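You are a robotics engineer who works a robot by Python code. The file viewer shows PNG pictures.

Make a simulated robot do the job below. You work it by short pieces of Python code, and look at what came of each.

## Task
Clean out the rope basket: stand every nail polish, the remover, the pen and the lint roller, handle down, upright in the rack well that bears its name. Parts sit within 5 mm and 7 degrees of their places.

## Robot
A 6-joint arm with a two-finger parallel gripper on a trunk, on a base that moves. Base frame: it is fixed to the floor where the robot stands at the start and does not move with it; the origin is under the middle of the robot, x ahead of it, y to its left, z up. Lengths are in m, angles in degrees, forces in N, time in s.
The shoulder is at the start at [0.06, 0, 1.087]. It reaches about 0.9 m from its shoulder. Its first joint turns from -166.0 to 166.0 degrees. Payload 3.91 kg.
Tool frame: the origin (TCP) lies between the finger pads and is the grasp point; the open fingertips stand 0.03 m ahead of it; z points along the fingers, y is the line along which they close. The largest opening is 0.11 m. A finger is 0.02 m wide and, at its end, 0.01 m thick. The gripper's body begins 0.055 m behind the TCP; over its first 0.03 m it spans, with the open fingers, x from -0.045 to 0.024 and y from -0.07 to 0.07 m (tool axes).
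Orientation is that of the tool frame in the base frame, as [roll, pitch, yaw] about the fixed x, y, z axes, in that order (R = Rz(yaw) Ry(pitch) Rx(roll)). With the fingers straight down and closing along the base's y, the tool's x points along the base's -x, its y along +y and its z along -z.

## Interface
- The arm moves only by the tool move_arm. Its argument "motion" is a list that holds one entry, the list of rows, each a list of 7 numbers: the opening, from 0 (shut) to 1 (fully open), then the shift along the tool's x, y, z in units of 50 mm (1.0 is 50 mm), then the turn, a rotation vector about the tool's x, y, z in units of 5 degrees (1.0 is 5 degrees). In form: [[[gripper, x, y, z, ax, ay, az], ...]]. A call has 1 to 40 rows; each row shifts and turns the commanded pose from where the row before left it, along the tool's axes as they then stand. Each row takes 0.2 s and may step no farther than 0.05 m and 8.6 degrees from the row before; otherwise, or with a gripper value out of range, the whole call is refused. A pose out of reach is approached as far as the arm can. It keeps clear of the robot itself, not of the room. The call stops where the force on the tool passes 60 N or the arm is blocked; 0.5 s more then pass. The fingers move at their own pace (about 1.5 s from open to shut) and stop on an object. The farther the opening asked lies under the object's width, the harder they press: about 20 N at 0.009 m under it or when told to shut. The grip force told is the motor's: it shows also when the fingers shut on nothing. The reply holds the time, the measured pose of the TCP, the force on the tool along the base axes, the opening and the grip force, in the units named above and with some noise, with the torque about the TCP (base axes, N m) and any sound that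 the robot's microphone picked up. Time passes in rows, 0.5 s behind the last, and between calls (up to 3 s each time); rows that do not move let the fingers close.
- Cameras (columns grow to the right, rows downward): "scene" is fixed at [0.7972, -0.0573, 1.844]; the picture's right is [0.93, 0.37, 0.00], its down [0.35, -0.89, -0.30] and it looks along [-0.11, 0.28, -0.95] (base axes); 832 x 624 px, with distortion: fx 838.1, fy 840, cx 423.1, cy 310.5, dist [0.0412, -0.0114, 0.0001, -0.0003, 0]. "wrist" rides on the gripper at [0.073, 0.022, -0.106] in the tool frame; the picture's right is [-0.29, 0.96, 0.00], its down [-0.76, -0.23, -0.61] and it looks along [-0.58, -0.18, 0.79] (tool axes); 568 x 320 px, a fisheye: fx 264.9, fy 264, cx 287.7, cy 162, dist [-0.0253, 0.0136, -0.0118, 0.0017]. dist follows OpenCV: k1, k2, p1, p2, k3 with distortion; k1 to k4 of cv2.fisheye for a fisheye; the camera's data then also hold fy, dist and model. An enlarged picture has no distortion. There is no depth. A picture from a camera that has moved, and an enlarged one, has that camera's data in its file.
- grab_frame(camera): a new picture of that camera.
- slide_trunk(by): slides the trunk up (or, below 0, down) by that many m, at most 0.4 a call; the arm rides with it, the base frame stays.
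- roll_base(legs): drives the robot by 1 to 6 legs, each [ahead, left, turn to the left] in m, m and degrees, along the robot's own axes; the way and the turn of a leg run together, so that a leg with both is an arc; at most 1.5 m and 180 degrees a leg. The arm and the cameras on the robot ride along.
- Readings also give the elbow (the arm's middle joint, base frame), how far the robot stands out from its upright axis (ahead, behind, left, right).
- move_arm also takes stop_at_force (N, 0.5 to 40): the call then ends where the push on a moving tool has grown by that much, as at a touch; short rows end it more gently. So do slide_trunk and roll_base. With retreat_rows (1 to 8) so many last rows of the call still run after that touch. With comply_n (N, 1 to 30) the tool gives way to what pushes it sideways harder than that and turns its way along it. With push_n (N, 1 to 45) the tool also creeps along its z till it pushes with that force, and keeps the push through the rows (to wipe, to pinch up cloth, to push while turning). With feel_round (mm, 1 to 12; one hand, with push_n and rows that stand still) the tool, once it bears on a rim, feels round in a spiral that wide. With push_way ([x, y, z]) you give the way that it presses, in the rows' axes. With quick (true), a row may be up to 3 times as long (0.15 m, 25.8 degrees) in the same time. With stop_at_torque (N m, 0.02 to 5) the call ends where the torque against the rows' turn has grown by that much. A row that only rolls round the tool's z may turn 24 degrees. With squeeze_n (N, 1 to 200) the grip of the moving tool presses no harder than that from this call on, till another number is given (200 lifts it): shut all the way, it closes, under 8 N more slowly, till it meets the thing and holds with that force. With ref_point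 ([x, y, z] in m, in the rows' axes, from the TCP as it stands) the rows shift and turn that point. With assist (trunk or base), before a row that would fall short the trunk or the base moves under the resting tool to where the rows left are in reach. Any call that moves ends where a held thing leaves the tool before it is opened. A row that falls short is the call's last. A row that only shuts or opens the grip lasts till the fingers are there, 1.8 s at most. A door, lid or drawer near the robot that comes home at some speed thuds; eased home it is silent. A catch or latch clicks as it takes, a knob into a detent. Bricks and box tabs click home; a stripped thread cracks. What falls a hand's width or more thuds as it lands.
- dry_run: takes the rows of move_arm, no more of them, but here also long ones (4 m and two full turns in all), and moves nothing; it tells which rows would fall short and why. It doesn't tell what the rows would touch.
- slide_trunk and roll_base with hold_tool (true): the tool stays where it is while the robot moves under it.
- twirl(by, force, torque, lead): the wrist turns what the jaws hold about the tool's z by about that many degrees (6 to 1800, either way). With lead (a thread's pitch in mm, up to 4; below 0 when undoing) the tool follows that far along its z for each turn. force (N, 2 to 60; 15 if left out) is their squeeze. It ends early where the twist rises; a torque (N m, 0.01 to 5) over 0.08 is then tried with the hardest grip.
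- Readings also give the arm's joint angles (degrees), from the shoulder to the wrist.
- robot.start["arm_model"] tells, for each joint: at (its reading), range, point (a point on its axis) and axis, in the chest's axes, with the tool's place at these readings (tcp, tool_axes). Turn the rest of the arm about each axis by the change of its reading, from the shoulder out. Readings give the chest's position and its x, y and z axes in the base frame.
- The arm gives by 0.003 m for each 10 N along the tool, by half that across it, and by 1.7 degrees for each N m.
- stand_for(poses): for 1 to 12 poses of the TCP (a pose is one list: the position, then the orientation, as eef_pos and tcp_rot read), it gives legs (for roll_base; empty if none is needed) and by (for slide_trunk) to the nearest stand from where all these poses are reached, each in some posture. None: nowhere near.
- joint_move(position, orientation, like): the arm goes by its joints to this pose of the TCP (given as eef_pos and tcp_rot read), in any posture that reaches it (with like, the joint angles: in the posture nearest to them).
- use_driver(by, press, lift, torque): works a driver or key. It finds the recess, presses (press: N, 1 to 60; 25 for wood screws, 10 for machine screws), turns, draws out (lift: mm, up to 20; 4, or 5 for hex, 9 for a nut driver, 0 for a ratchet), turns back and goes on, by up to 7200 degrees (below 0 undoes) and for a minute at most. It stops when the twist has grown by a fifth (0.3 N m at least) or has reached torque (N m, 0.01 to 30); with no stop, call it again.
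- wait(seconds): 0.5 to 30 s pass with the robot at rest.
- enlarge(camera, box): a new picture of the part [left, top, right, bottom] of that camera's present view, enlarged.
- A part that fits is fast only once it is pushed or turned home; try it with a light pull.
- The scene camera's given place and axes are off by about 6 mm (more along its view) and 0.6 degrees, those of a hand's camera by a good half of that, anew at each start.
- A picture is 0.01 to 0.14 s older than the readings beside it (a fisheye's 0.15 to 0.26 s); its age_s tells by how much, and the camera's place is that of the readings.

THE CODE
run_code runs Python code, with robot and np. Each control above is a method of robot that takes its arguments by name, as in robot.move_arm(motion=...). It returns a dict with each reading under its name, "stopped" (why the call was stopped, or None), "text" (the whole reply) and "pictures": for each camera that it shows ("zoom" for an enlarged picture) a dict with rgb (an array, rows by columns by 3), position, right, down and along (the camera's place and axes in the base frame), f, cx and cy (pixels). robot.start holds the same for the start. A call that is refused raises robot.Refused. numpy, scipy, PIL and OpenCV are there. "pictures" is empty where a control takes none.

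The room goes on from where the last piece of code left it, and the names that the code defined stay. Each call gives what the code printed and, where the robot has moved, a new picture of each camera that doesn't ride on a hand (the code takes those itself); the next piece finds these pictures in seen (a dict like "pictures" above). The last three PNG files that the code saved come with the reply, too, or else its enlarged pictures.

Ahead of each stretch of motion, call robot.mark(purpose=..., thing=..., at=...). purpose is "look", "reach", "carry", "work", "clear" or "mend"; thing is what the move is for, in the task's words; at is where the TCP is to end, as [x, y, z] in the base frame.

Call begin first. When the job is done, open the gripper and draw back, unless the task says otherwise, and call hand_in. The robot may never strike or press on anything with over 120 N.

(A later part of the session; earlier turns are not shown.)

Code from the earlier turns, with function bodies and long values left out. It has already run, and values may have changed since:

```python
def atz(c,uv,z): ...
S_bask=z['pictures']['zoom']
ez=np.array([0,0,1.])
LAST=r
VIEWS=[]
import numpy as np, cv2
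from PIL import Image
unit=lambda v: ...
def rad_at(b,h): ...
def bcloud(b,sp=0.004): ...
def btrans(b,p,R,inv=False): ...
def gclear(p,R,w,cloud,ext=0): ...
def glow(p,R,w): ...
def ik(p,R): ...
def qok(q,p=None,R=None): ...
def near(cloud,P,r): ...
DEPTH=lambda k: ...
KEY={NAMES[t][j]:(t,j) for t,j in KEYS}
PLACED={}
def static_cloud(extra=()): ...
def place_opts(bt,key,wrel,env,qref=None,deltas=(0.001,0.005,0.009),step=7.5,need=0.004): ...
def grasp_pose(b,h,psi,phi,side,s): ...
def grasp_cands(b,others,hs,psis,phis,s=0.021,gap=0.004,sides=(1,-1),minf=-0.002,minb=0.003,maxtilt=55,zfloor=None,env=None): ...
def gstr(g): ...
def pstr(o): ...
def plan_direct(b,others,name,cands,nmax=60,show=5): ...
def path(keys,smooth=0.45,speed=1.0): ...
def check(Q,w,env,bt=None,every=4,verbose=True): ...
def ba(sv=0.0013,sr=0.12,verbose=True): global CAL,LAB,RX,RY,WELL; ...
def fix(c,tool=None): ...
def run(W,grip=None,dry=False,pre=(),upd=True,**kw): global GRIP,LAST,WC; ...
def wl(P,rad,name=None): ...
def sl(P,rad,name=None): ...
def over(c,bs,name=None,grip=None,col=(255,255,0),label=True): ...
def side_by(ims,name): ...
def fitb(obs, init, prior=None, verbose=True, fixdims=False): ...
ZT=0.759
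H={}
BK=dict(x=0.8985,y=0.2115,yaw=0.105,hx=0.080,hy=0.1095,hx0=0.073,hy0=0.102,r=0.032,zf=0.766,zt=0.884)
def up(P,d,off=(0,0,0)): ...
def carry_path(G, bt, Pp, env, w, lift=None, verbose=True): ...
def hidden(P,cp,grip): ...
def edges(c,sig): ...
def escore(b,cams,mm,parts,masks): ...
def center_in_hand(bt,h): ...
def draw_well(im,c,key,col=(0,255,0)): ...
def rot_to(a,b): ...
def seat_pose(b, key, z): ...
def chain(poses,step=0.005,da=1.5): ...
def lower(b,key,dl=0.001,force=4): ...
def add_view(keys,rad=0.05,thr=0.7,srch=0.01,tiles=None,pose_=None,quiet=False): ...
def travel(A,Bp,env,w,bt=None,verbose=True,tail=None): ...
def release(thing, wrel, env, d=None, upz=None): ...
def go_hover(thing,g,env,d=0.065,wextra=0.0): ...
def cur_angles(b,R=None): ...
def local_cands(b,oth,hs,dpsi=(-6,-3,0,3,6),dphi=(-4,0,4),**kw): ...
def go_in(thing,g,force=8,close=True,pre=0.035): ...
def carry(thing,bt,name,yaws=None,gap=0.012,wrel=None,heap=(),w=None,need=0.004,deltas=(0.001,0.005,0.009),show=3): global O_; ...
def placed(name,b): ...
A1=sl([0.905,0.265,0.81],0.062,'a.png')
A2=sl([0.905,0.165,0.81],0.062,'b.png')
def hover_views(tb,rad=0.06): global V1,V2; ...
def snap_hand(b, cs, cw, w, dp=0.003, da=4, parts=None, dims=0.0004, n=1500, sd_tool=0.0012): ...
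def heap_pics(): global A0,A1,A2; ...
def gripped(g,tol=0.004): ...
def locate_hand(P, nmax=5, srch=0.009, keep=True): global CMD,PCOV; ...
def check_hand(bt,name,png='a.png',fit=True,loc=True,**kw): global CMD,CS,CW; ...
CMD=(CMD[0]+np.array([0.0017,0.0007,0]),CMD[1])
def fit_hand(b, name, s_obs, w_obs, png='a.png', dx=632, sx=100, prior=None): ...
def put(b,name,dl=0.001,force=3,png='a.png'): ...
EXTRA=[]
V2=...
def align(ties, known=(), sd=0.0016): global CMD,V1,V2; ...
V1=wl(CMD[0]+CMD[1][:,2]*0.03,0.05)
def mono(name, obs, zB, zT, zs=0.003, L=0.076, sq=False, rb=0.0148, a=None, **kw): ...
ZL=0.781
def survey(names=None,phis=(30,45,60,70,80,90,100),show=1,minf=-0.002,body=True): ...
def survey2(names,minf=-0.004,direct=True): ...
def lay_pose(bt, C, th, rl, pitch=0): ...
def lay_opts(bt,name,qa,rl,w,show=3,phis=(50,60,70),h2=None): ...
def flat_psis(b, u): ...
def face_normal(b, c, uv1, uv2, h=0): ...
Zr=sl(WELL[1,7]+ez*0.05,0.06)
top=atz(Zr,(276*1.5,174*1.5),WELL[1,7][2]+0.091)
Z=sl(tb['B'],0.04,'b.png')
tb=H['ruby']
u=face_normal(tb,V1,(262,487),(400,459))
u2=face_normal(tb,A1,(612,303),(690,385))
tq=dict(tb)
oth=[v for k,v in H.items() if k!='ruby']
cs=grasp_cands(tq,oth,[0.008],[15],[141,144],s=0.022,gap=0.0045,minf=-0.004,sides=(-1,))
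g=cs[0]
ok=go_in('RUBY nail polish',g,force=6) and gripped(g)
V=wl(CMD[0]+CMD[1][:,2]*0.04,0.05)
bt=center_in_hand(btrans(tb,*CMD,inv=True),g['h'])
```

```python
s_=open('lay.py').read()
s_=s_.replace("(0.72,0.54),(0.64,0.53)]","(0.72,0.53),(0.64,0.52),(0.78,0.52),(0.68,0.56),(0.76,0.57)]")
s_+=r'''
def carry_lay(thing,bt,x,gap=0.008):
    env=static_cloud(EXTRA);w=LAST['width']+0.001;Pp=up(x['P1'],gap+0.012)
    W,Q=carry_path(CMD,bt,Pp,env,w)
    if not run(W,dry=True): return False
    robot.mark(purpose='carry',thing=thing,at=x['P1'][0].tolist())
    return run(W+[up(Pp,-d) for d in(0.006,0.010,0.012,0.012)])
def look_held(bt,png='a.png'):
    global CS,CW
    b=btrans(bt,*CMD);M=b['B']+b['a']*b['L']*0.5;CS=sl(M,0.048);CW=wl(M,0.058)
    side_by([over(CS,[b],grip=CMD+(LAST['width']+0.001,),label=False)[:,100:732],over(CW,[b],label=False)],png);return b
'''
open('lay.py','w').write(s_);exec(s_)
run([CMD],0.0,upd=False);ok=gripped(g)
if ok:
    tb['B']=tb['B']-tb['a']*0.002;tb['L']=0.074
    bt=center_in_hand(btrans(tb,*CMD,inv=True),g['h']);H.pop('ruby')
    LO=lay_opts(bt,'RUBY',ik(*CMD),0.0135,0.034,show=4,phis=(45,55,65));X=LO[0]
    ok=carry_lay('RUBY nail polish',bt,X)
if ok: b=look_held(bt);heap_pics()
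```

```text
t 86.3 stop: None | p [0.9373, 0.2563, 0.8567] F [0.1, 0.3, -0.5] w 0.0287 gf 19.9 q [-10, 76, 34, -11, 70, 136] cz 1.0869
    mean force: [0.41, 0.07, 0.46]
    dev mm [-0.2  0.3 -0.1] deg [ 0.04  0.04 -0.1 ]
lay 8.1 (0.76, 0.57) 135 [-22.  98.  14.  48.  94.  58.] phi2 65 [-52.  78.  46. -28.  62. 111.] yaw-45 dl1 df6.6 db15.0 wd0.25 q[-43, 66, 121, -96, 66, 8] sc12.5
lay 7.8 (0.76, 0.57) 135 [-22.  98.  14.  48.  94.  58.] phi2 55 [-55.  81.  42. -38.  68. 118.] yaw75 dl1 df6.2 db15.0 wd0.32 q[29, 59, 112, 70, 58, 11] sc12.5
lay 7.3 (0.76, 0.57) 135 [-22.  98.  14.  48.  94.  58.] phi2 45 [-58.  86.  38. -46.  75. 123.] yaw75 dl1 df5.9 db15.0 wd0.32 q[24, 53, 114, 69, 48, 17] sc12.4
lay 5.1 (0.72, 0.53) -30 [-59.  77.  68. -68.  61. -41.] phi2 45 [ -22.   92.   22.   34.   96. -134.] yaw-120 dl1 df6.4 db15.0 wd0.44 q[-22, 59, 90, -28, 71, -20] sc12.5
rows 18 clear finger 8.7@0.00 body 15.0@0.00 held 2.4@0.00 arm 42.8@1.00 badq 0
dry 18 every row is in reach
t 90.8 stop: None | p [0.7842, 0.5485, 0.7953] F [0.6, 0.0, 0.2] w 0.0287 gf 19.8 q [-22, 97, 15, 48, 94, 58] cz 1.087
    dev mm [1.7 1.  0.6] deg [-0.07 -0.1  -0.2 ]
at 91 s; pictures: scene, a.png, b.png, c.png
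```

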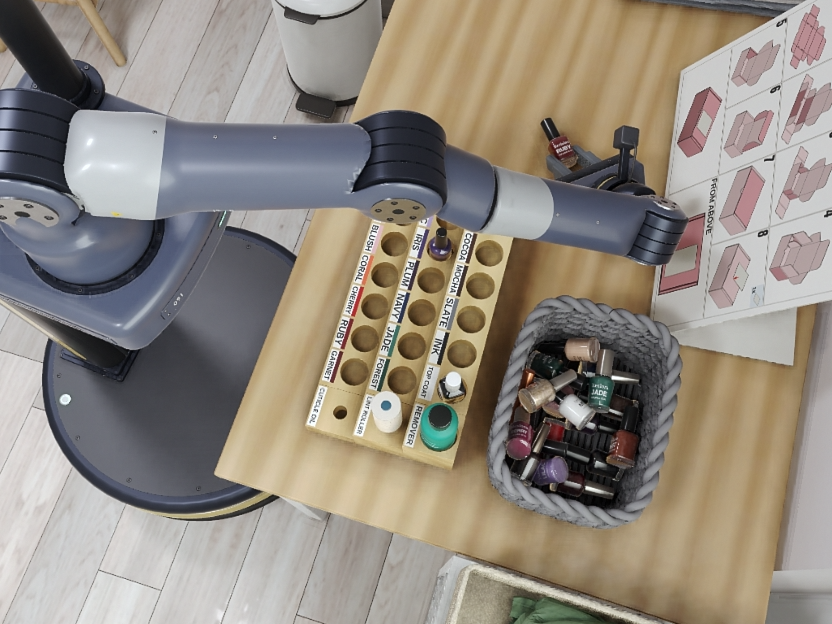

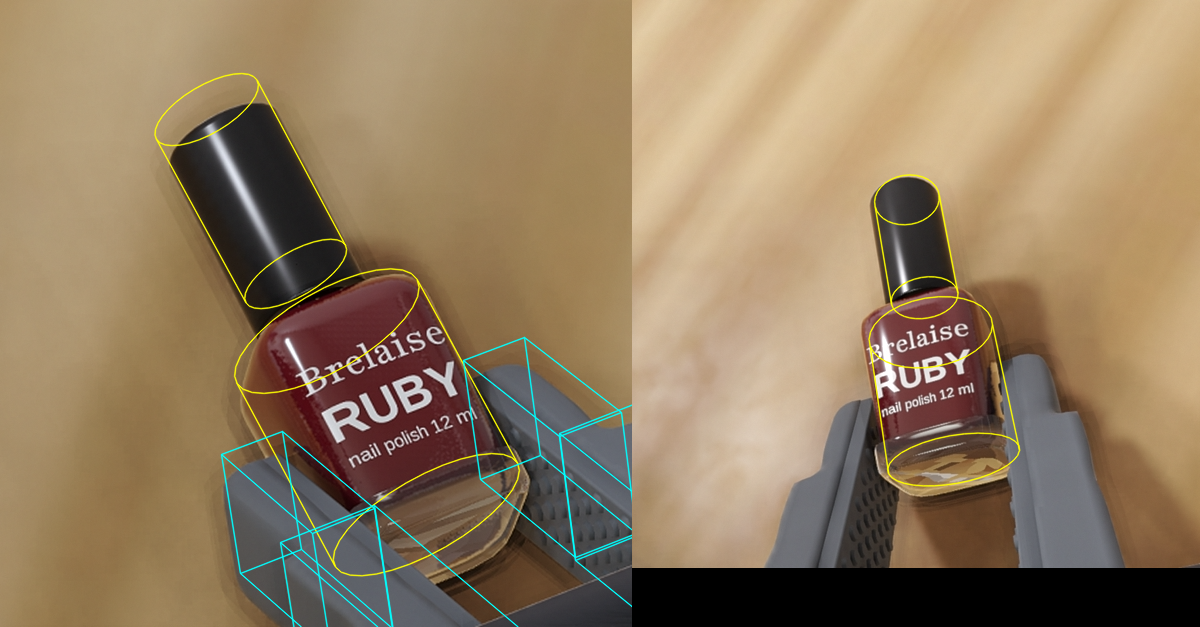

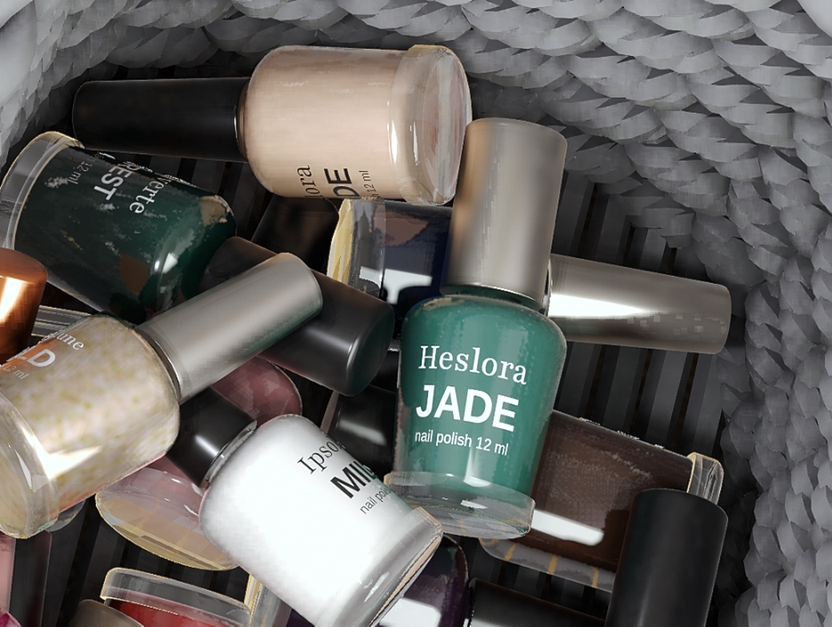

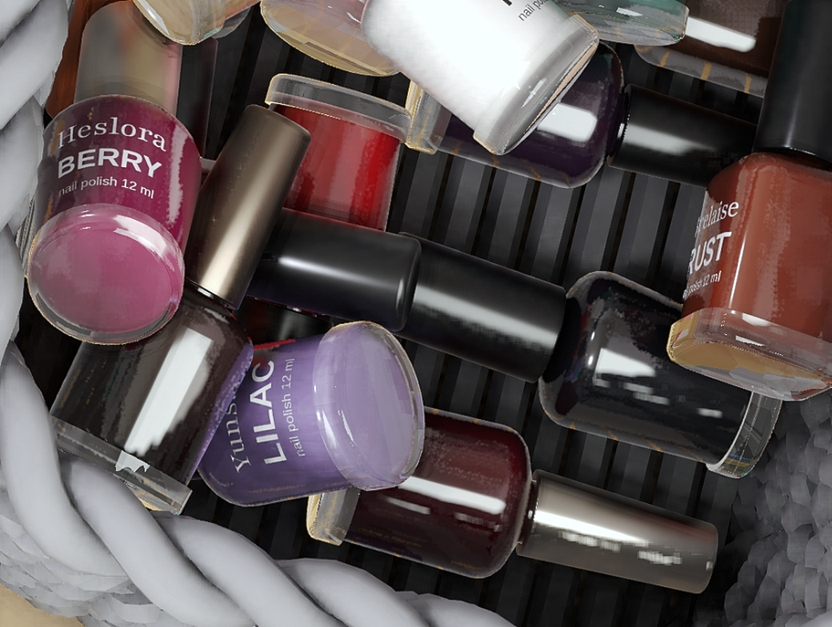

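```python
src=r'''
def set_down(bt,depth=0.014):
    ok=run(chain([up(CMD,-depth)],0.003),stop_at_force=2.5,upd=False)
    b=btrans(bt,*CMD);print('axis over table',(b['B'][2]-ZT)*1e3,(b['B'][2]+b['a'][2]*b['L']-ZT)*1e3,'tips',(glow(*CMD,0.03)[0]-ZT)*1e3);return b
def slide_regrip(thing,b,h1,x,w,lift=0.004,dz=0.001,close=True):
    psi,phi1,side=cur_angles(b);b=dict(b);a=b['a'].copy();M=b['B']+a*h1;a[2]=0;b['a']=unit(a);b['B']=M-b['a']*h1
    s1=(M-CMD[0])@CMD[1][:,2];keys=[CMD]
    for t in np.linspace(0,1,9)[1:]:
        p,R=grasp_pose(b,h1+(x['h2']-h1)*t,0,phi1+(x['phi']-phi1)*t,side,s1+(0.0225-s1)*t);keys.append((p+ez*(lift*np.sin(np.pi*t)**0.5+dz*t),R,'l'))
    W,Q=path(keys,smooth=0.3);check(Q,w,static_cloud(EXTRA));print('lowest tip',min(glow(*P,w)[0] for P in W)*1e3-ZT*1e3,'start',glow(*CMD,w)[0]*1e3-ZT*1e3)
    if not run(W,dry=True): return False,b
    robot.mark(purpose='reach',thing=thing,at=W[-1][0].tolist())
    ok=run(W+[W[-1]],w/0.11,pre=[w/0.11],upd=False)
    return ok,b
'''
open('lay2.py','w').write(src);exec(src)
bt['B']=bt['B']-bt['a']*0.002;bt['rc']=bt['rc2']=0.0092;bt['hc']=0.041
b=set_down(bt)
b=look_held(bt)
```

```text
t 92.3 stop: stopped in row 5: the force on the tool changed by as much as was asked; the commanded pose now lies on the row's line, as far along as the tool got | p [0.7851, 0.55, 0.7866] F [1.2, -0.5, 1.0] w 0.0287 gf 19.7 q [-22, 99, 12, 48, 94, 59] cz 1.0869
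    stopped in row 5: the force on the tool changed by as much as was asked; the commanded pose now lies on the row's line, as far along as the tool got
   !! dev mm [1.3 1.2 6.1] deg [ 0.   -0.02  0.04]
axis over table 14.099395452468965 13.945099690907071 tips 2.0403752642497164
at 92 s; pictures: scene, a.png
```

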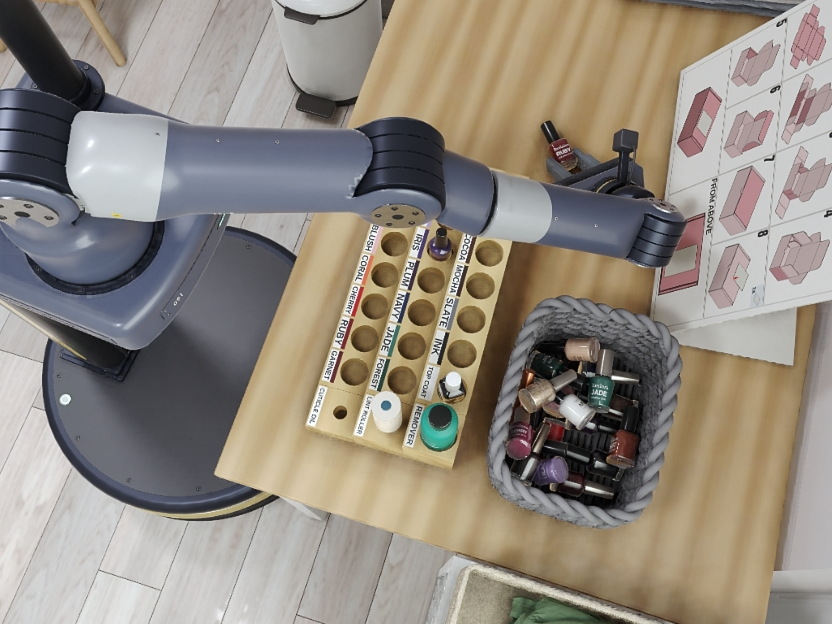

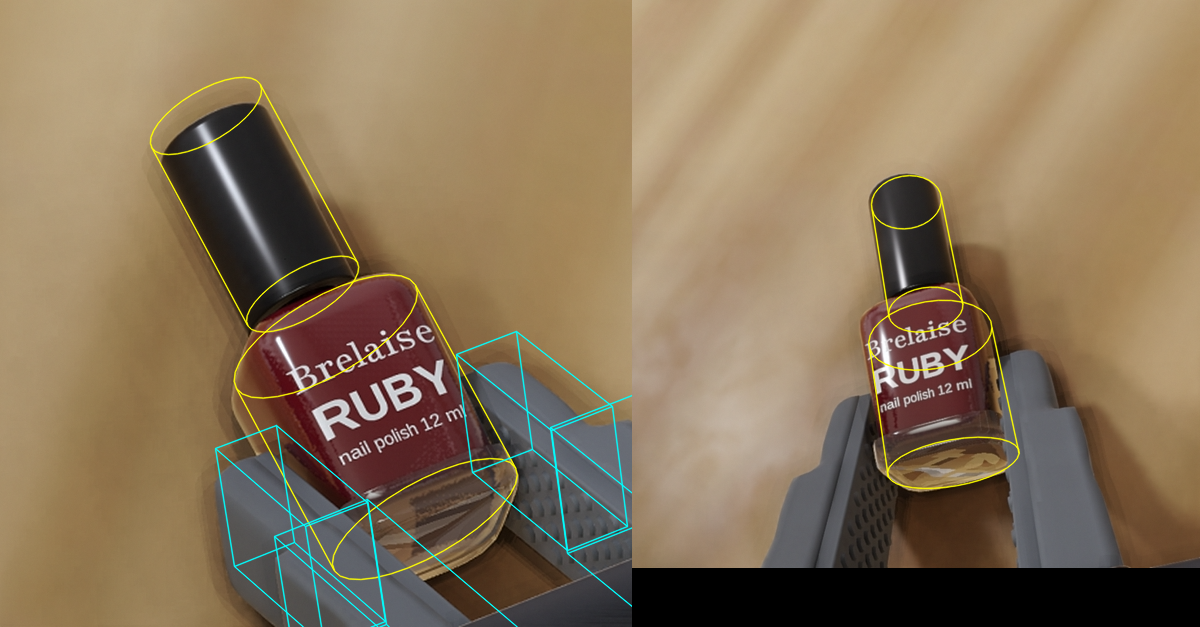

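```python
X['h2']=0.059
ok,b=slide_regrip('RUBY nail polish',b,g['h'],X,0.038)
bt=btrans(b,*CMD,inv=True);b=look_held(bt)
```

```text
clear finger 15.0@0.00 body 15.0@0.00 held 15.0@0.00 arm 35.2@0.00 badq 0
lowest tip 2.456462628175018 start 2.0378491805322483
dry 12 every row is in reach
t 95.8 stop: None | p [0.7304, 0.6042, 0.7931] F [0.7, 0.3, -0.5] w 0.0374 gf 0.1 q [-52, 78, 44, -28, 63, 110] cz 1.0872
    dev mm [ 0.7 -1.6 -1.8] deg [ 0.    0.3  -0.06]
at 96 s; pictures: scene, a.png
```

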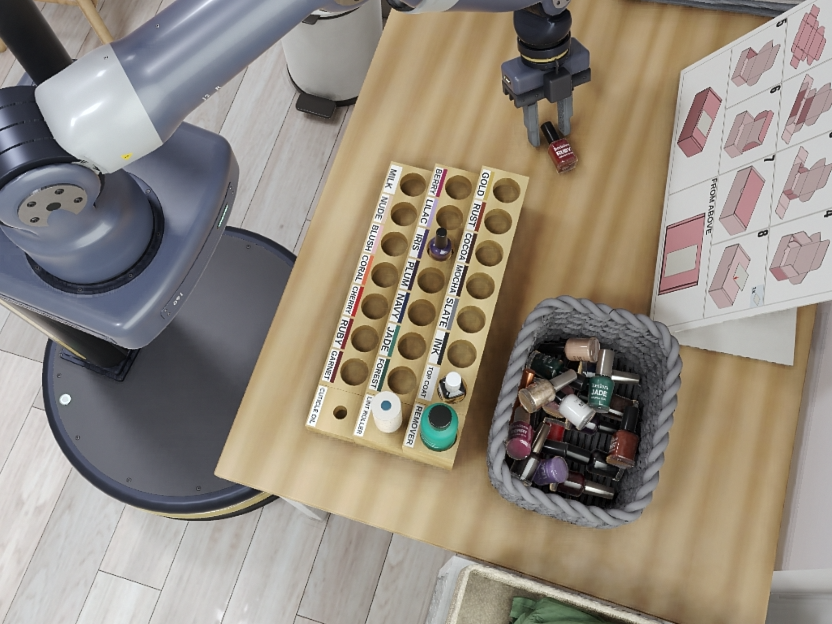

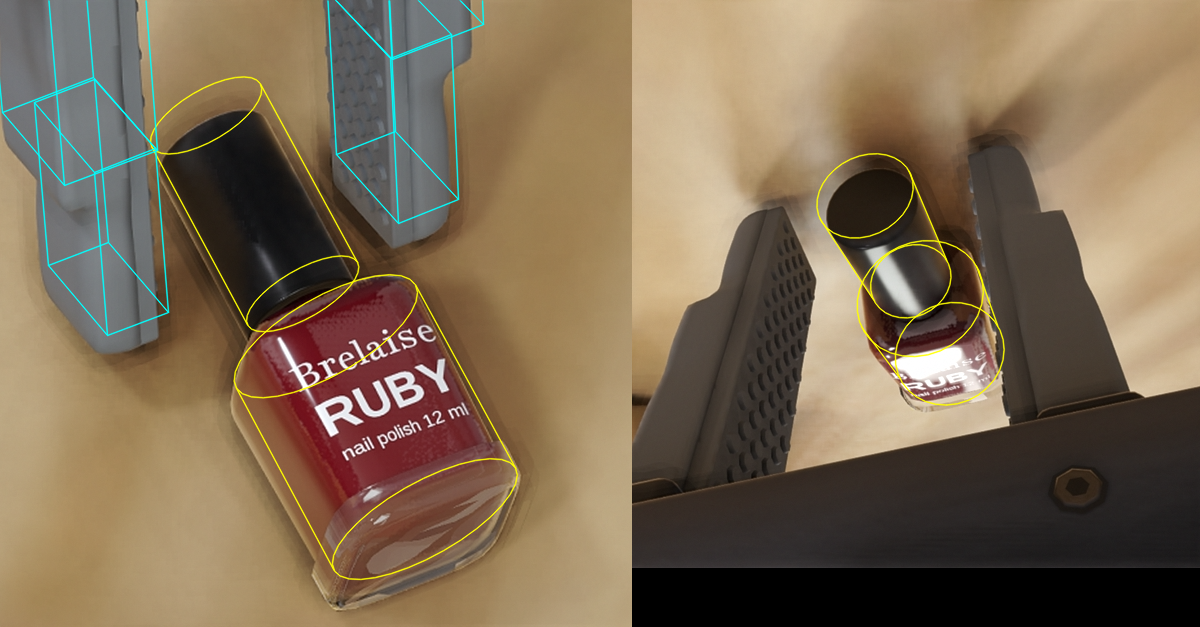

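```python
run([CMD],0.0,upd=False);ok=abs(LAST['width']-0.018)<0.004
if ok:
    bt=btrans(b,*CMD,inv=True);bt['B']=bt['B']-bt['a']*0.001+np.array([0,0,-0.002]);bt=center_in_hand(bt,0.06)
    ok=carry('RUBY nail polish',bt,'RUBY',gap=0.010,lift=up(CMD,0.06))
if ok: b=check_hand(bt,'RUBY',fit=False)
```

```text
t 96.5 stop: None | p [0.7301, 0.6042, 0.7931] F [0.4, -0.8, 0.1] w 0.0172 gf 20.1 q [-52, 78, 44, -28, 63, 110] cz 1.0872
    mean force: [0.05, -0.14, -0.03]
    dev mm [ 0.4 -1.6 -1.8] deg [-0.06  0.35 -0.08]
yaw68 dl1 df5.8 db15.0 wd0.30 q[33, 65, 112, 78, 65, 2] sc10.1
yaw-45 dl1 df5.6 db15.0 wd0.25 q[-43, 67, 121, -96, 66, 8] sc10.1
yaw53 dl1 df6.6 db15.0 wd0.25 q[34, 67, 121, 97, 66, -8] sc10.0
rows 22 clear finger 15.0@0.00 body 15.0@0.00 held 9.7@1.00 arm 81.7@0.73 badq 0
dry 22 every row is in reach
t 102.6 stop: None | p [0.6048, 0.1898, 0.8695] F [0.4, -0.7, -0.4] w 0.0171 gf 19.4 q [33, 60, 114, 76, 66, 6] cz 1.0868
    dev mm [-0.9 -1.7 -1.4] deg [0.   0.28 0.24]
labels 4 cost 1.6 hand-cmd [ 0.5 -3.5 -1. ] hand-meas [ 0.5 -3.5 -1. ] sd [0.4 0.5 0.5]
foot off well [-0.7 -5.1  7.6] lean 0.3
at 103 s; pictures: scene, a.png
```

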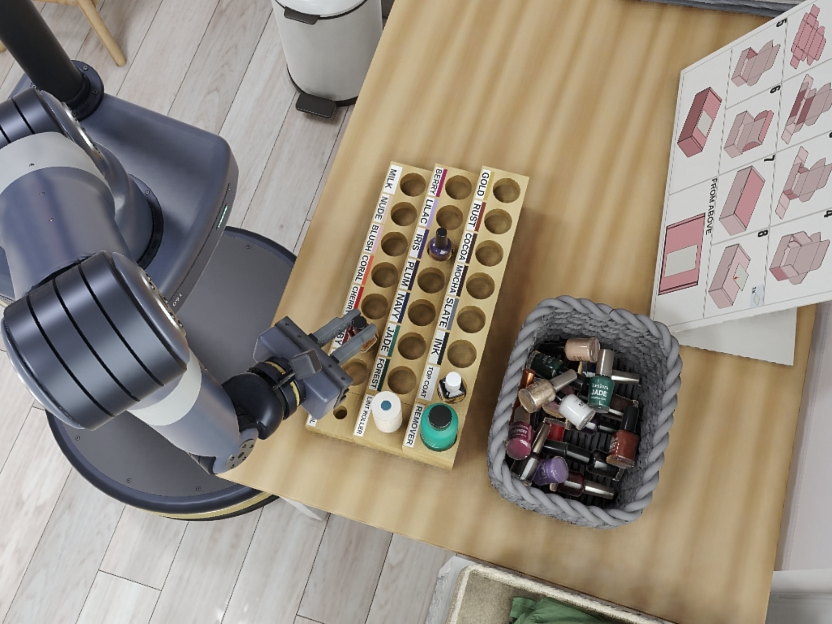

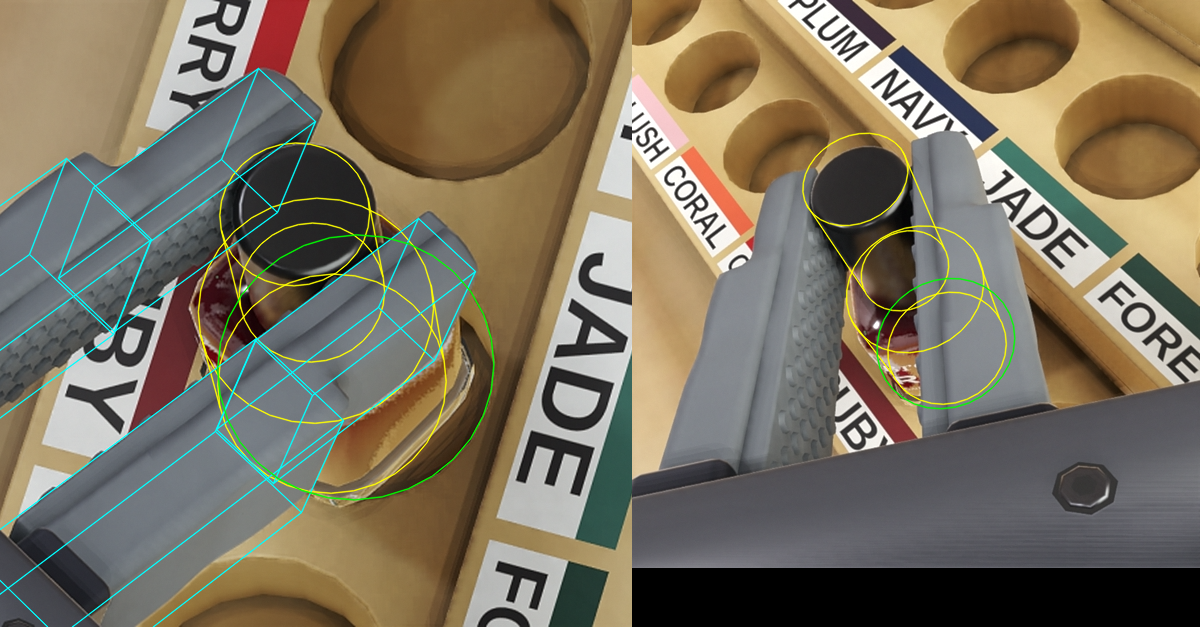

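```python
Z1=sl(b['B']+b['a']*0.025,0.028,'a.png');Z2=wl(b['B']+b['a']*0.045,0.03,'b.png')
```

```text
at 103 s; pictures: a.png, b.png
```

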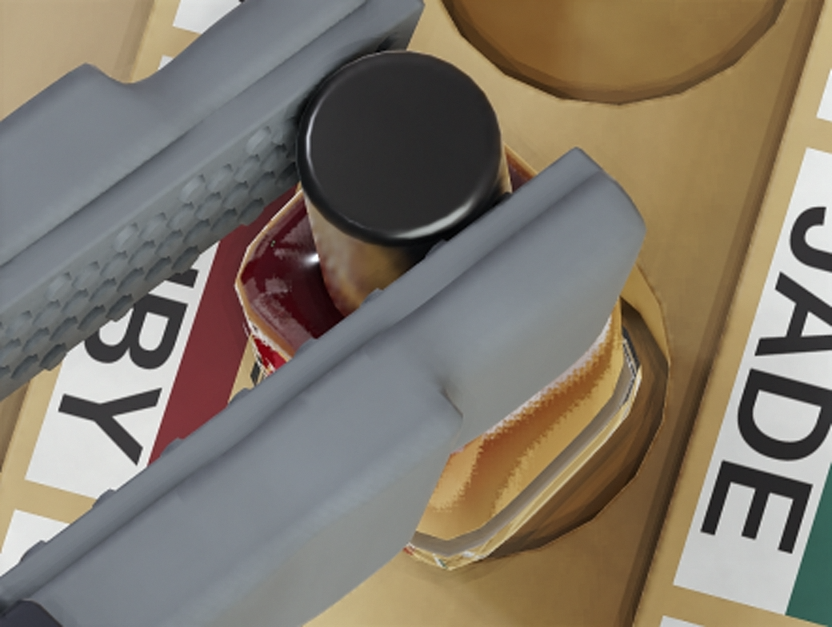

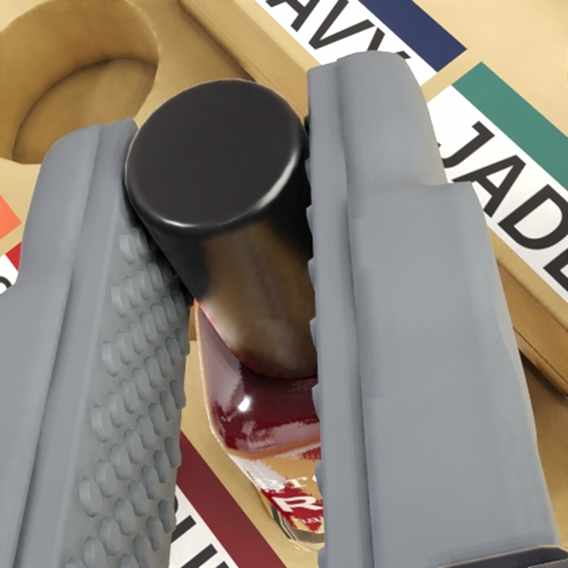

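```python
key=KEY['RUBY'];b['rb']=0.0175;b['hg']=0.06
b=fitb([(Z1,'b0a',(641,372),(450,572),(249,380)),(Z1,'c1a',(298,150),(400,51),(502,148),(405,247)),(Z2,'c1a',(125,175),(222,79),(180,236),(290,110)),(Z2,'c0a',(275,378),(225,350))],b,dict(plane=(CMD[0],CMD[1][:,1],0.06),rb=0.0005,L=0.003,B=0.01,a=0.2))
print('foot off well',np.round((b['B']-WELL[key])*1e3,1),b['a'])
src=r'''
def center_over(b,name,z=0.003):
    global CMD
    key=KEY[name];bt=btrans(b,*CMD,inv=True);A=seat_pose(b,key,z)
    W=chain([up(A,0.002),A],0.004);run(W+[W[-1]],upd=False)
    locate_hand(WELL[key]);b=btrans(bt,*CMD);print('foot off well',np.round((b['B']-WELL[key])*1e3,1),'lean %.1f'%np.degrees(np.arccos(b['a'][2])))
    return b
'''
open('mot10.py','w').write(src);exec(src)
b=center_over(b,'RUBY');Z1=sl(b['B']+b['a']*0.025,0.028);Image.fromarray(draw_well(over(Z1,[b],label=False),Z1,key)).save('a.png')
```

```text
ruby B[0.613  0.2059 0.7964] T[0.6136 0.2062 0.8682] elev89 L71.8 rb18.0 hb33.2 rc9.3/8.9 hc41.2 cost 2.4 sdB [0.5 0.7 2.5] sda [0.6 0.4]
foot off well [-0.9 -3.4  4.2] [0.0083 0.0051 1.    ]
t 103.3 stop: None | p [0.6045, 0.1934, 0.8687] F [-1.1, -0.5, -0.6] w 0.0171 gf 19.9 q [33, 60, 115, 77, 66, 5] cz 1.0868
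    dev mm [-1.4  3.7  1.6] deg [-0.1   0.09 -0.04]
labels 4 cost 0.6 hand-cmd [0.3 1.1 0.9] hand-meas [ 1.7 -2.6 -0.7] sd [0.4 0.5 0.5]
foot off well [0.3 1.  3.9] lean 0.1
at 103 s; pictures: scene, a.png
```

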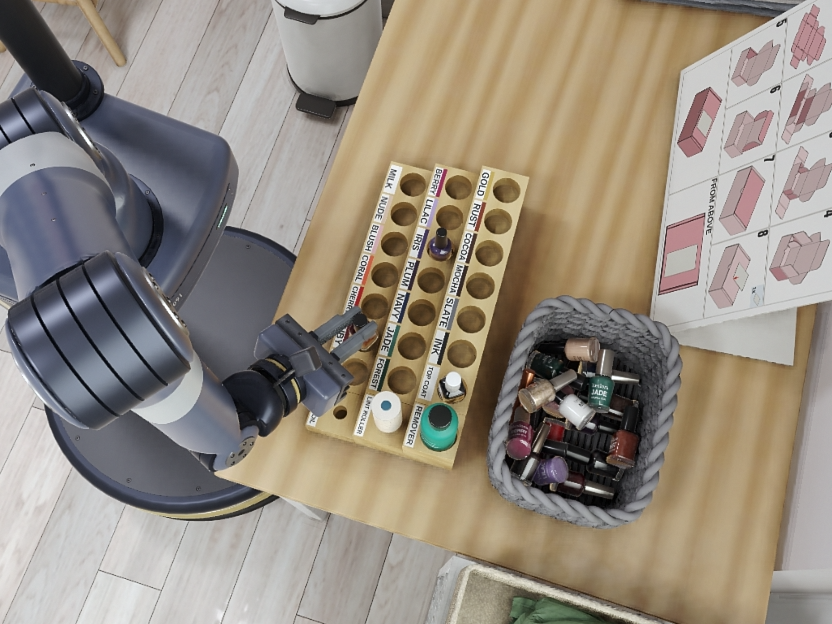

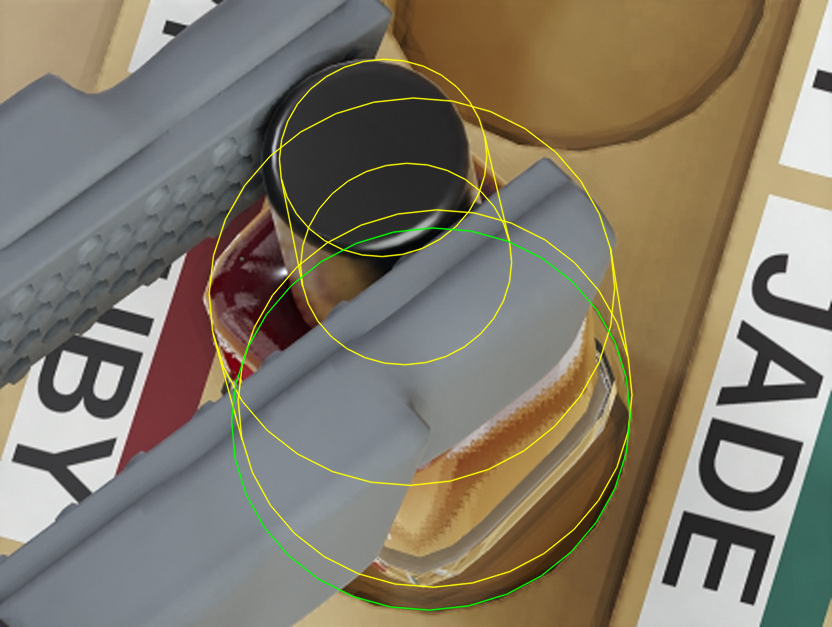

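```python
def shift_by_scene(b,obs):
    # the bottle keeps its shape and lean; only its place follows the scene picture
    global CMD
    c=fitb(obs,b,dict(a=0.002,z=((b['B']+b['a']*b['hb']/2)[2],0.0002)),fixdims=True,verbose=False);d=c['B']-b['B'];d[2]=0
    CMD=(CMD[0]+d,CMD[1]);b=dict(b);b['B']=b['B']+d;print('shift',np.round(d*1e3,1));return b
b=shift_by_scene(b,[(Z1,'b0a',(616,385),(425,585),(222,392)),(Z1,'c1a',(267,158),(368,59),(470,156),(372,255))])
print((b['B']-WELL[key])*1e3)
ok,bt=put(b,'RUBY',dl=0.0,force=3)
```

```text
shift [-1.3 -0.4  0. ]
[-1.0077  0.556   3.8581]
t 105.2 stop: None | p [0.6076, 0.1928, 0.8452] F [0.6, -0.6, -0.3] w 0.0171 gf 19.9 q [33, 65, 113, 78, 66, 2] cz 1.0868
    dev mm [0.7 3.4 0. ] deg [ 0.1  -0.3  -0.12]
foot [  0.   0. -19.]
at 105 s; pictures: scene, a.png
```

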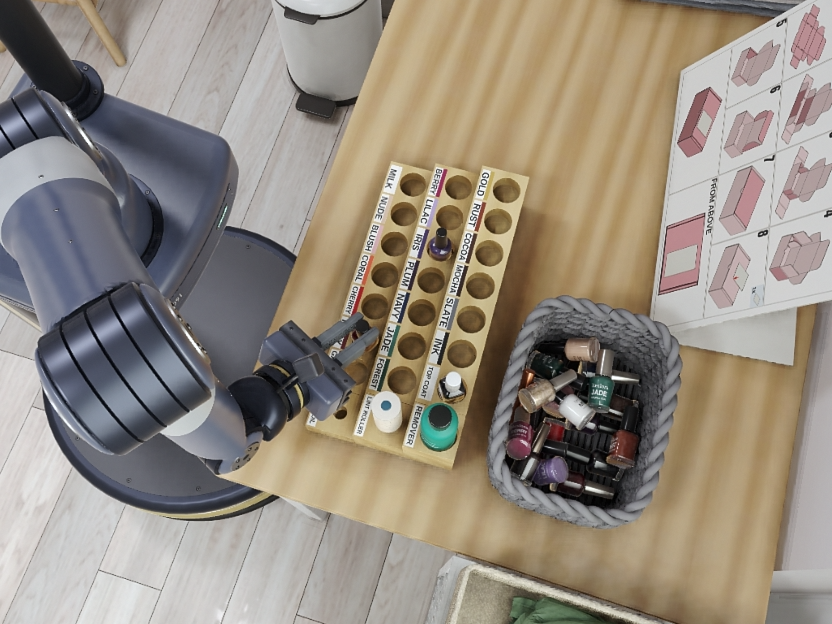

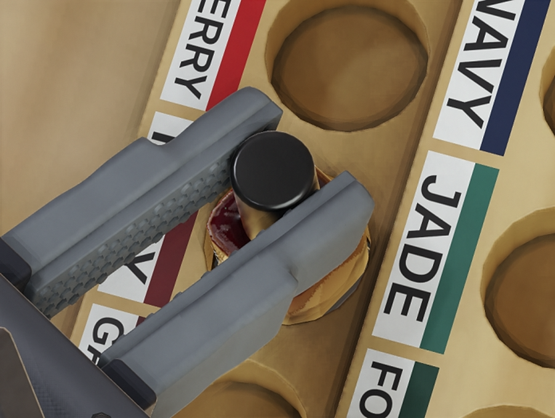

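```python
oldW=WELL[KEY['RUBY']].copy();s=ba(0.0012,0.12);dW=WELL[KEY['RUBY']]-oldW;print(dW*1e3,len(VIEWS))
print(np.round(CAL[20:].reshape(-1,6)[:,:3]*1e3,1).T)
CMD=(CMD[0]+dW,CMD[1])
for n_ in list(PLACED): PLACED[n_]['B']=WELL[KEY[n_]]-ez*DEPTH(KEY[n_])
A0,A1,A2=fix(A0),fix(A1),fix(A2)
def upd(name,obs,zs=0.002,a=0.06,**kw):
    b=H[name];pr=dict(z=((b['B']+b['a']*b['hb']/2)[2],zs),a=a,L=0.001,hb=0.0001);pr.update(kw);H[name]=fitb(obs,b,pr)
upd('jade',[(A1,'c1',(469,128),(566,138)),(A1,'c0',(443,283),(545,295)),(A1,'b0',(386,485),(533,515))],0.004,0.15)
upd('nude',[(A1,'b0',(432,45),(422,205)),(A1,'c0',(247,78),(244,162)),(A1,'c1',(82,80),(80,150))],0.003)
upd('milk',[(A1,'b0',(432,505),(338,640)),(A1,'c0',(255,412),(203,487))])
H['cocoa']=mono('cocoa',[(A1,'b0',(700,520)),(A1,'bs',(570,413),(520,565)),(A1,'c1',(335,410))],ZL,ZL,a=0.03,sq=True)
H['navy']=mono('navy',[(A1,'b0',(340,245)),(A1,'c0',(556,255),(548,333)),(A1,'c1',(730,288),(724,353))],ZL,ZL,a=0.03)
SV=survey2(['gold','milk','jade','rust','navy','nude','forest','garnet','mocha'])
```

```text
cost 28.86137244192377 621 
scene [ 0.1995 -4.9697  9.4037] [ 0.7326  0.165  -0.0447] 
wrist [ 3.0401 -2.9941  3.1742] [ 0.1775  0.4277 -0.0991] sd [0.2961 0.2838 0.6178] 
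rack [0.6182 0.1643 0.7932 0.1043 0.0459 0.0639 0.0259 0.0548] sd [0.481  0.4148 0.5497 1.0263]
 view 8 [-1.0388  0.3907 -0.1201] [0.0137 0.041  0.0463]
 view 9 [ 0.1145 -0.2367  1.0406] [-0.0398 -0.0055  0.0705]
 view 10 [ 1.1039 -0.4913  0.2212] [-0.0104 -0.038  -0.0423]
 view 11 [-0.3545 -0.4139 -1.0341] [-0.0414  0.0262  0.0017]
 view 12 [ 0.0798 -1.9396 -0.5057] [-0.0551  0.0015 -0.0035]
 view 13 [ 1.0209 -1.1508 -0.0647] [-0.0552 -0.0389 -0.0116]
fing [0.9, 0.79, 0.7, 0.58, 0.6, 0.97]
[-0.502   0.6825  1.0232] 14
[[ 0.7 -0.4 -0.3 -0.7 -1.5 -0.4  0.5  0.3 -1.   0.1  1.1 -0.4  0.1  1. ]
 [ 1.4 -0.4 -0.  -0.3 -0.1  1.5 -0.1  1.1  0.4 -0.2 -0.5 -0.4 -1.9 -1.2]
 [-0.4  0.4 -0.4  5.4 -0.7  3.3 -0.5 -0.2 -0.1  1.   0.2 -1.  -0.5 -0.1]]
jade B[0.9214 0.2333 0.8015] T[0.9091 0.3051 0.807 ] elev4 L73.0 rb13.9 hb36.0 rc9.6/9.2 hc41.6 cost 0.3 sdB [0.7 1.4 4.5] sda [1. 5.]
nude B[0.8917 0.2985 0.8114] T[0.8307 0.2905 0.7651] elev-37 L77.1 rb15.4 hb36.0 rc8.3/7.0 hc39.6 cost 0.3 sdB [0.9 1.2 3.1] sda [0.8 1.9]
milk B[0.911  0.2115 0.8149] T[0.8421 0.2368 0.8056] elev-7 L74.0 rb15.4 hb34.3 rc8.6/8.5 hc36.8 cost 0.3 sdB [0.9 0.8 2.2] sda [1.4 3.4]
cocoa B[0.9689 0.2494 0.7807] T[0.8954 0.2455 0.7814] elev0 L73.6 rb15.5 hb38.0 rc8.5/8.0 hc41.0 cost 9.6 sdB [1.1 1.5 3. ] sda [2.  1.8]
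navy B[0.8865 0.2788 0.781 ] T[0.9617 0.2922 0.7811] elev0 L76.4 rb14.8 hb38.0 rc7.7/6.4 hc42.1 cost 2.6 sdB [0.9 1.1 3. ] sda [0.7 1.6]
== gold elev -13
   body 21 h22 psi-20 phi110 side1 tilt20 w36 fs3.1 fo-0.2 db11.1 q[3, 70, 50, 17, 72, -58] sc7.3 | minphi h22 psi-20 phi100 side1 tilt20 w36 fs2.0 fo-0.9 db15.0 q[0, 74, 42, 9, 82, -52] sc5.8
   direct 1.3 h30 psi-20 phi100 side-1 tilt20 w36 fs6.9 fo-3.7 db15.0 q[0, 75, 40, 10, 83, 128] sc4.3 || yaw-40 dl9 df2.6 db5.1 wd0.49 q[-58, 87, 67, -88, 102, -27] sc1.7
== milk elev -7
   body 48 h22 psi20 phi110 side-1 tilt23 w37 fs15.0 fo0.4 db12.0 q[4, 77, 40, 23, 73, 2] sc9.1 | minphi h8 psi10 phi80 side-1 tilt20 w37 fs15.0 fo-3.3 db9.8 q[-2, 64, 68, 6, 29, 17] sc4.7
   direct 6.4 h30 psi10 phi90 side-1 tilt12 w37 fs15.0 fo-3.8 db3.9 q[-1, 65, 64, 10, 41, 13] sc0.8 || yaw-10 dl9 df9.2 db15.0 wd0.30 q[-75, 85, 99, -96, 90, 5] sc8.5
== jade elev 4
== rust elev -6
== navy elev 0
== nude elev -37
== forest elev 22
== garnet elev -0
== mocha elev -3
   body 2 h14 psi-20 phi70 side1 tilt30 w36 fs1.2 fo-0.9 db14.7 q[-2, 81, 30, -20, 92, -83] sc5.1 | minphi h14 psi-20 phi70 side1 tilt30 w36 fs1.2 fo-0.9 db14.7 q[-2, 81, 30, -20, 92, -83] sc5.1
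   direct no direct plan of 2
at 105 s; pictures: none, as the robot has not moved
```

```python
def diag(nm,hs=None,phis=range(50,131,10),psis=range(-60,61,5),gap=0.003,n=3,rb=None):
    tb=dict(H[nm]);oth=[v for k,v in H.items() if k!=nm]
    if rb: tb['rb']=rb
    hs=list(tb['L']-np.array([0.009,0.015,0.021]))+[0.028,0.02,0.012] if hs is None else hs
    st=near(static_cloud(),tb['B'],0.36);oc=near(np.vstack([bcloud(o) for o in oth]).astype('f4'),tb['B'],0.2) if oth else np.zeros((0,3),'f4');out=[]
    for h in hs:
        r=max(rad_at(tb,x) for x in np.clip(h+np.array([-0.011,0,0.011]),0,tb['L']));w=2*r+2*gap
        for ps in psis:
            for ph in phis:
                for sd in(1,-1):
                    p,R=grasp_pose(tb,h,ps,ph,sd,0.0225);q=ik(p,R)
                    if not qok(q): continue
                    a=gclear(p,R,w,st,0.08);c=gclear(p,R,w,oc,0.08);lo=glow(p,R,w)[0]-BK['zf']
                    out.append((min(a[0],a[1]-0.002,c[0]+0.002,c[1],lo),h,ps,ph,sd,a,c,lo))
    out.sort(key=lambda o:-o[0])
    for lab,f in(('cap',lambda o:o[1]>0.045),('body',lambda o:o[1]<0.045)):
        for o in [o for o in out if f(o)][:n]: print(nm,lab,'h%.0f psi%d phi%d side%d'%(o[1]*1e3,*o[2:5]),'wall f/b',np.round(np.array(o[5])*1e3,1),'heap f/b',np.round(np.array(o[6])*1e3,1),'floor %.1f'%(o[7]*1e3))
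diag('rust',n=2);diag('jade',n=2);diag('gold',n=2);diag('milk',n=2)
tb=H['milk'];oth=[v for k,v in H.items() if k!='milk']
cs=grasp_cands(tb,oth,[0.022,0.025,0.028],range(0,31,5),[85,90,95,100,105],s=0.0225,gap=0.003,minf=-0.003);res=plan_direct(tb,oth,'MILK',cs,show=5)
```

```text
rust cap h50 psi40 phi80 side1 wall f/b [-3.4  4.1] heap f/b [-5.  -0.5] floor 19.9
rust cap h50 psi40 phi110 side-1 wall f/b [-3.6  7.3] heap f/b [-0.5  1. ] floor 20.3
rust body h20 psi40 phi80 side1 wall f/b [-3.6  5.3] heap f/b [-3.5 -0.5] floor 18.9
rust body h28 psi40 phi110 side-1 wall f/b [-3.6  8.2] heap f/b [ 2.4 -0.2] floor 18.6
jade cap h64 psi0 phi110 side1 wall f/b [10.8  0.1] heap f/b [-4.2 15. ] floor 29.4
jade cap h64 psi0 phi110 side-1 wall f/b [10.8  0.1] heap f/b [-4.2 15. ] floor 29.4
jade body h12 psi0 phi80 side1 wall f/b [15.   0.4] heap f/b [-4.1 15. ] floor 28.0
jade body h12 psi0 phi80 side-1 wall f/b [15.   0.4] heap f/b [-4.1 15. ] floor 28.0
gold cap h67 psi5 phi100 side1 wall f/b [15.   5.3] heap f/b [-3.6 15. ] floor 41.2
gold cap h67 psi5 phi100 side-1 wall f/b [15.   5.3] heap f/b [-3.6 15. ] floor 41.2
gold body h20 psi-30 phi90 side1 wall f/b [ 2.6 15. ] heap f/b [ 2.2 15. ] floor 39.6
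gold body h20 psi-25 phi100 side1 wall f/b [ 2. 15.] heap f/b [ 1.1 15. ] floor 42.8
milk cap h53 psi-25 phi110 side1 wall f/b [15.   2.5] heap f/b [-4.7 15. ] floor 24.6
milk cap h53 psi-25 phi110 side-1 wall f/b [15.   2.5] heap f/b [-4.7 15. ] floor 24.6
milk body h20 psi20 phi120 side-1 wall f/b [15.  11.3] heap f/b [ 1.3 15. ] floor 26.6
milk body h20 psi20 phi110 side-1 wall f/b [15. 15.] heap f/b [ 1.2 13.5] floor 27.8
no direct plan of 26
at 105 s; pictures: none, as the robot has not moved
```

```python
def plan_direct(b,others,name,cands,nmax=60,show=5,deltas=(0.001,0.005,0.009)):
    env=static_cloud(others);cache={};res=[]
    for g in cands:
        k=(round(g['h'],4),g['phi'],g['side'])
        if k not in cache:
            if len(cache)>=nmax: continue
            cache[k]=place_opts(btrans(b,g['p'],g['R'],True),KEY[name],g['w']-0.001,env,step=10,deltas=deltas)
        if not cache[k]: continue
        o=max(cache[k],key=lambda o:o['sc']-np.abs(o['q']-g['q']).max()*0.02)
        res.append((g['sc']+o['sc']-np.abs(o['q']-g['q']).max()*0.02-np.abs(g['q']-ik(*CMD)).max()*0.012,g,o))
    res.sort(key=lambda x:-x[0])
    for s,g,o in res[:show]: print('%.1f'%s,gstr(g),'||',pstr(o))
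    if not res: print('no direct plan of',len(cands))
    return res
upd('gold',[(A0,'b0',(233,238),(277,310)),(A1,'c0',(137,330),(180,400)),(A1,'c1',(288,253),(321,312))],0.002,0.04);H['gold']['rb']=0.015
Image.fromarray(over(A0,[H['gold'],H['pen'],H['berry'],H['milk']])[100:450,150:550]).resize((800,700)).save('a.png')
tb=H['gold'];oth=[v for k,v in H.items() if k!='gold']
cs=grasp_cands(tb,oth,[0.02,0.023,0.026],range(-40,-9,5),[75,80,85,90,95,100],s=0.0225,gap=0.003,minf=-0.002);print(len(cs));res=plan_direct(tb,oth,'GOLD',cs,show=6,deltas=(0.005,0.008,0.011))
```

```text
gold B[0.8343 0.1955 0.8313] T[0.8784 0.2572 0.8196] elev-9 L76.8 rb15.8 hb36.0 rc7.6/6.3 hc42.8 cost 4.3 sdB [0.9 1.1 2.3] sda [0.7 3.5]
40
9.7 h26 psi-20 phi90 side-1 tilt22 w36 fs3.2 fo-0.8 db15.0 q[-1, 78, 35, 5, 89, 127] sc6.7 || yaw-30 dl8 df4.5 db15.0 wd0.45 q[-58, 79, 79, -92, 89, -21] sc7.5
9.5 h26 psi-25 phi95 side-1 tilt25 w36 fs3.9 fo0.2 db15.0 q[1, 79, 34, 11, 90, 125] sc8.1 || yaw-30 dl11 df4.3 db10.3 wd0.45 q[-58, 82, 77, -94, 94, -21] sc5.8
8.4 h26 psi-20 phi95 side-1 tilt20 w36 fs2.8 fo-0.4 db15.0 q[0, 75, 40, 9, 83, 125] sc7.0 || yaw-30 dl11 df4.3 db10.3 wd0.45 q[-58, 82, 77, -94, 94, -21] sc5.8
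8.1 h23 psi-20 phi90 side-1 tilt22 w36 fs3.0 fo-0.8 db15.0 q[-1, 77, 36, 5, 88, 127] sc6.5 || yaw-30 dl11 df4.5 db15.0 wd0.45 q[-58, 79, 79, -92, 89, -21] sc6.0
at 105 s; pictures: a.png
```

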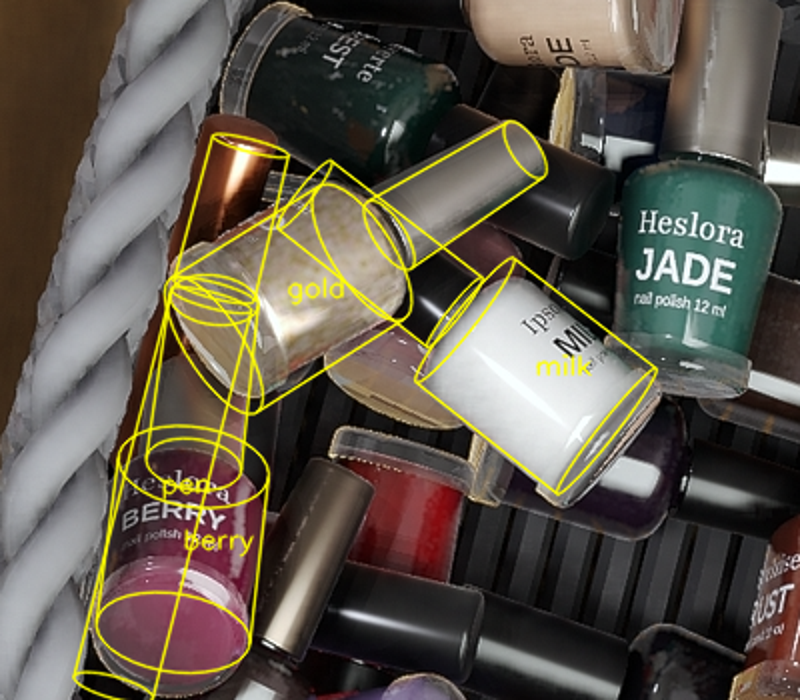

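```python
g=res[0][1]
ok=release('RUBY nail polish',0.026,static_cloud())
if ok: ok=go_hover('GOLD nail polish',g,static_cloud(list(H.values())),d=0.06)
if ok: hover_views(tb,0.05);Z=sl(tb['B']+tb['a']*0.03,0.045,'b.png')
```

```text
draw back (0.0, 0.045) [ 3.3  3.6  6.5 14.9 15. ]
t 106.9 stop: None | p [0.6072, 0.193, 0.8916] F [-0.6, 0.7, 0.3] w 0.0263 gf 0.1 q [33, 56, 116, 76, 67, 8] cz 1.0868
    dev mm [1.5 2.6 0.5] deg [ 0.09 -0.2  -0.09]
rows 16 clear finger 15.0@0.00 body 15.0@0.00 held 15.0@0.00 arm 102.1@0.37 badq 0
dry 16 every row is in reach
t 111.3 stop: None | p [0.8813, 0.2116, 0.9033] F [-0.9, 0.1, -0.8] w 0.0362 gf 0.1 q [-1, 77, 25, 5, 99, 128] cz 1.0875
    dev mm [ 2.1  1.6 -0.6] deg [ 0.17 -0.03 -0.04]
at 111 s; pictures: scene, a.png, b.png
```

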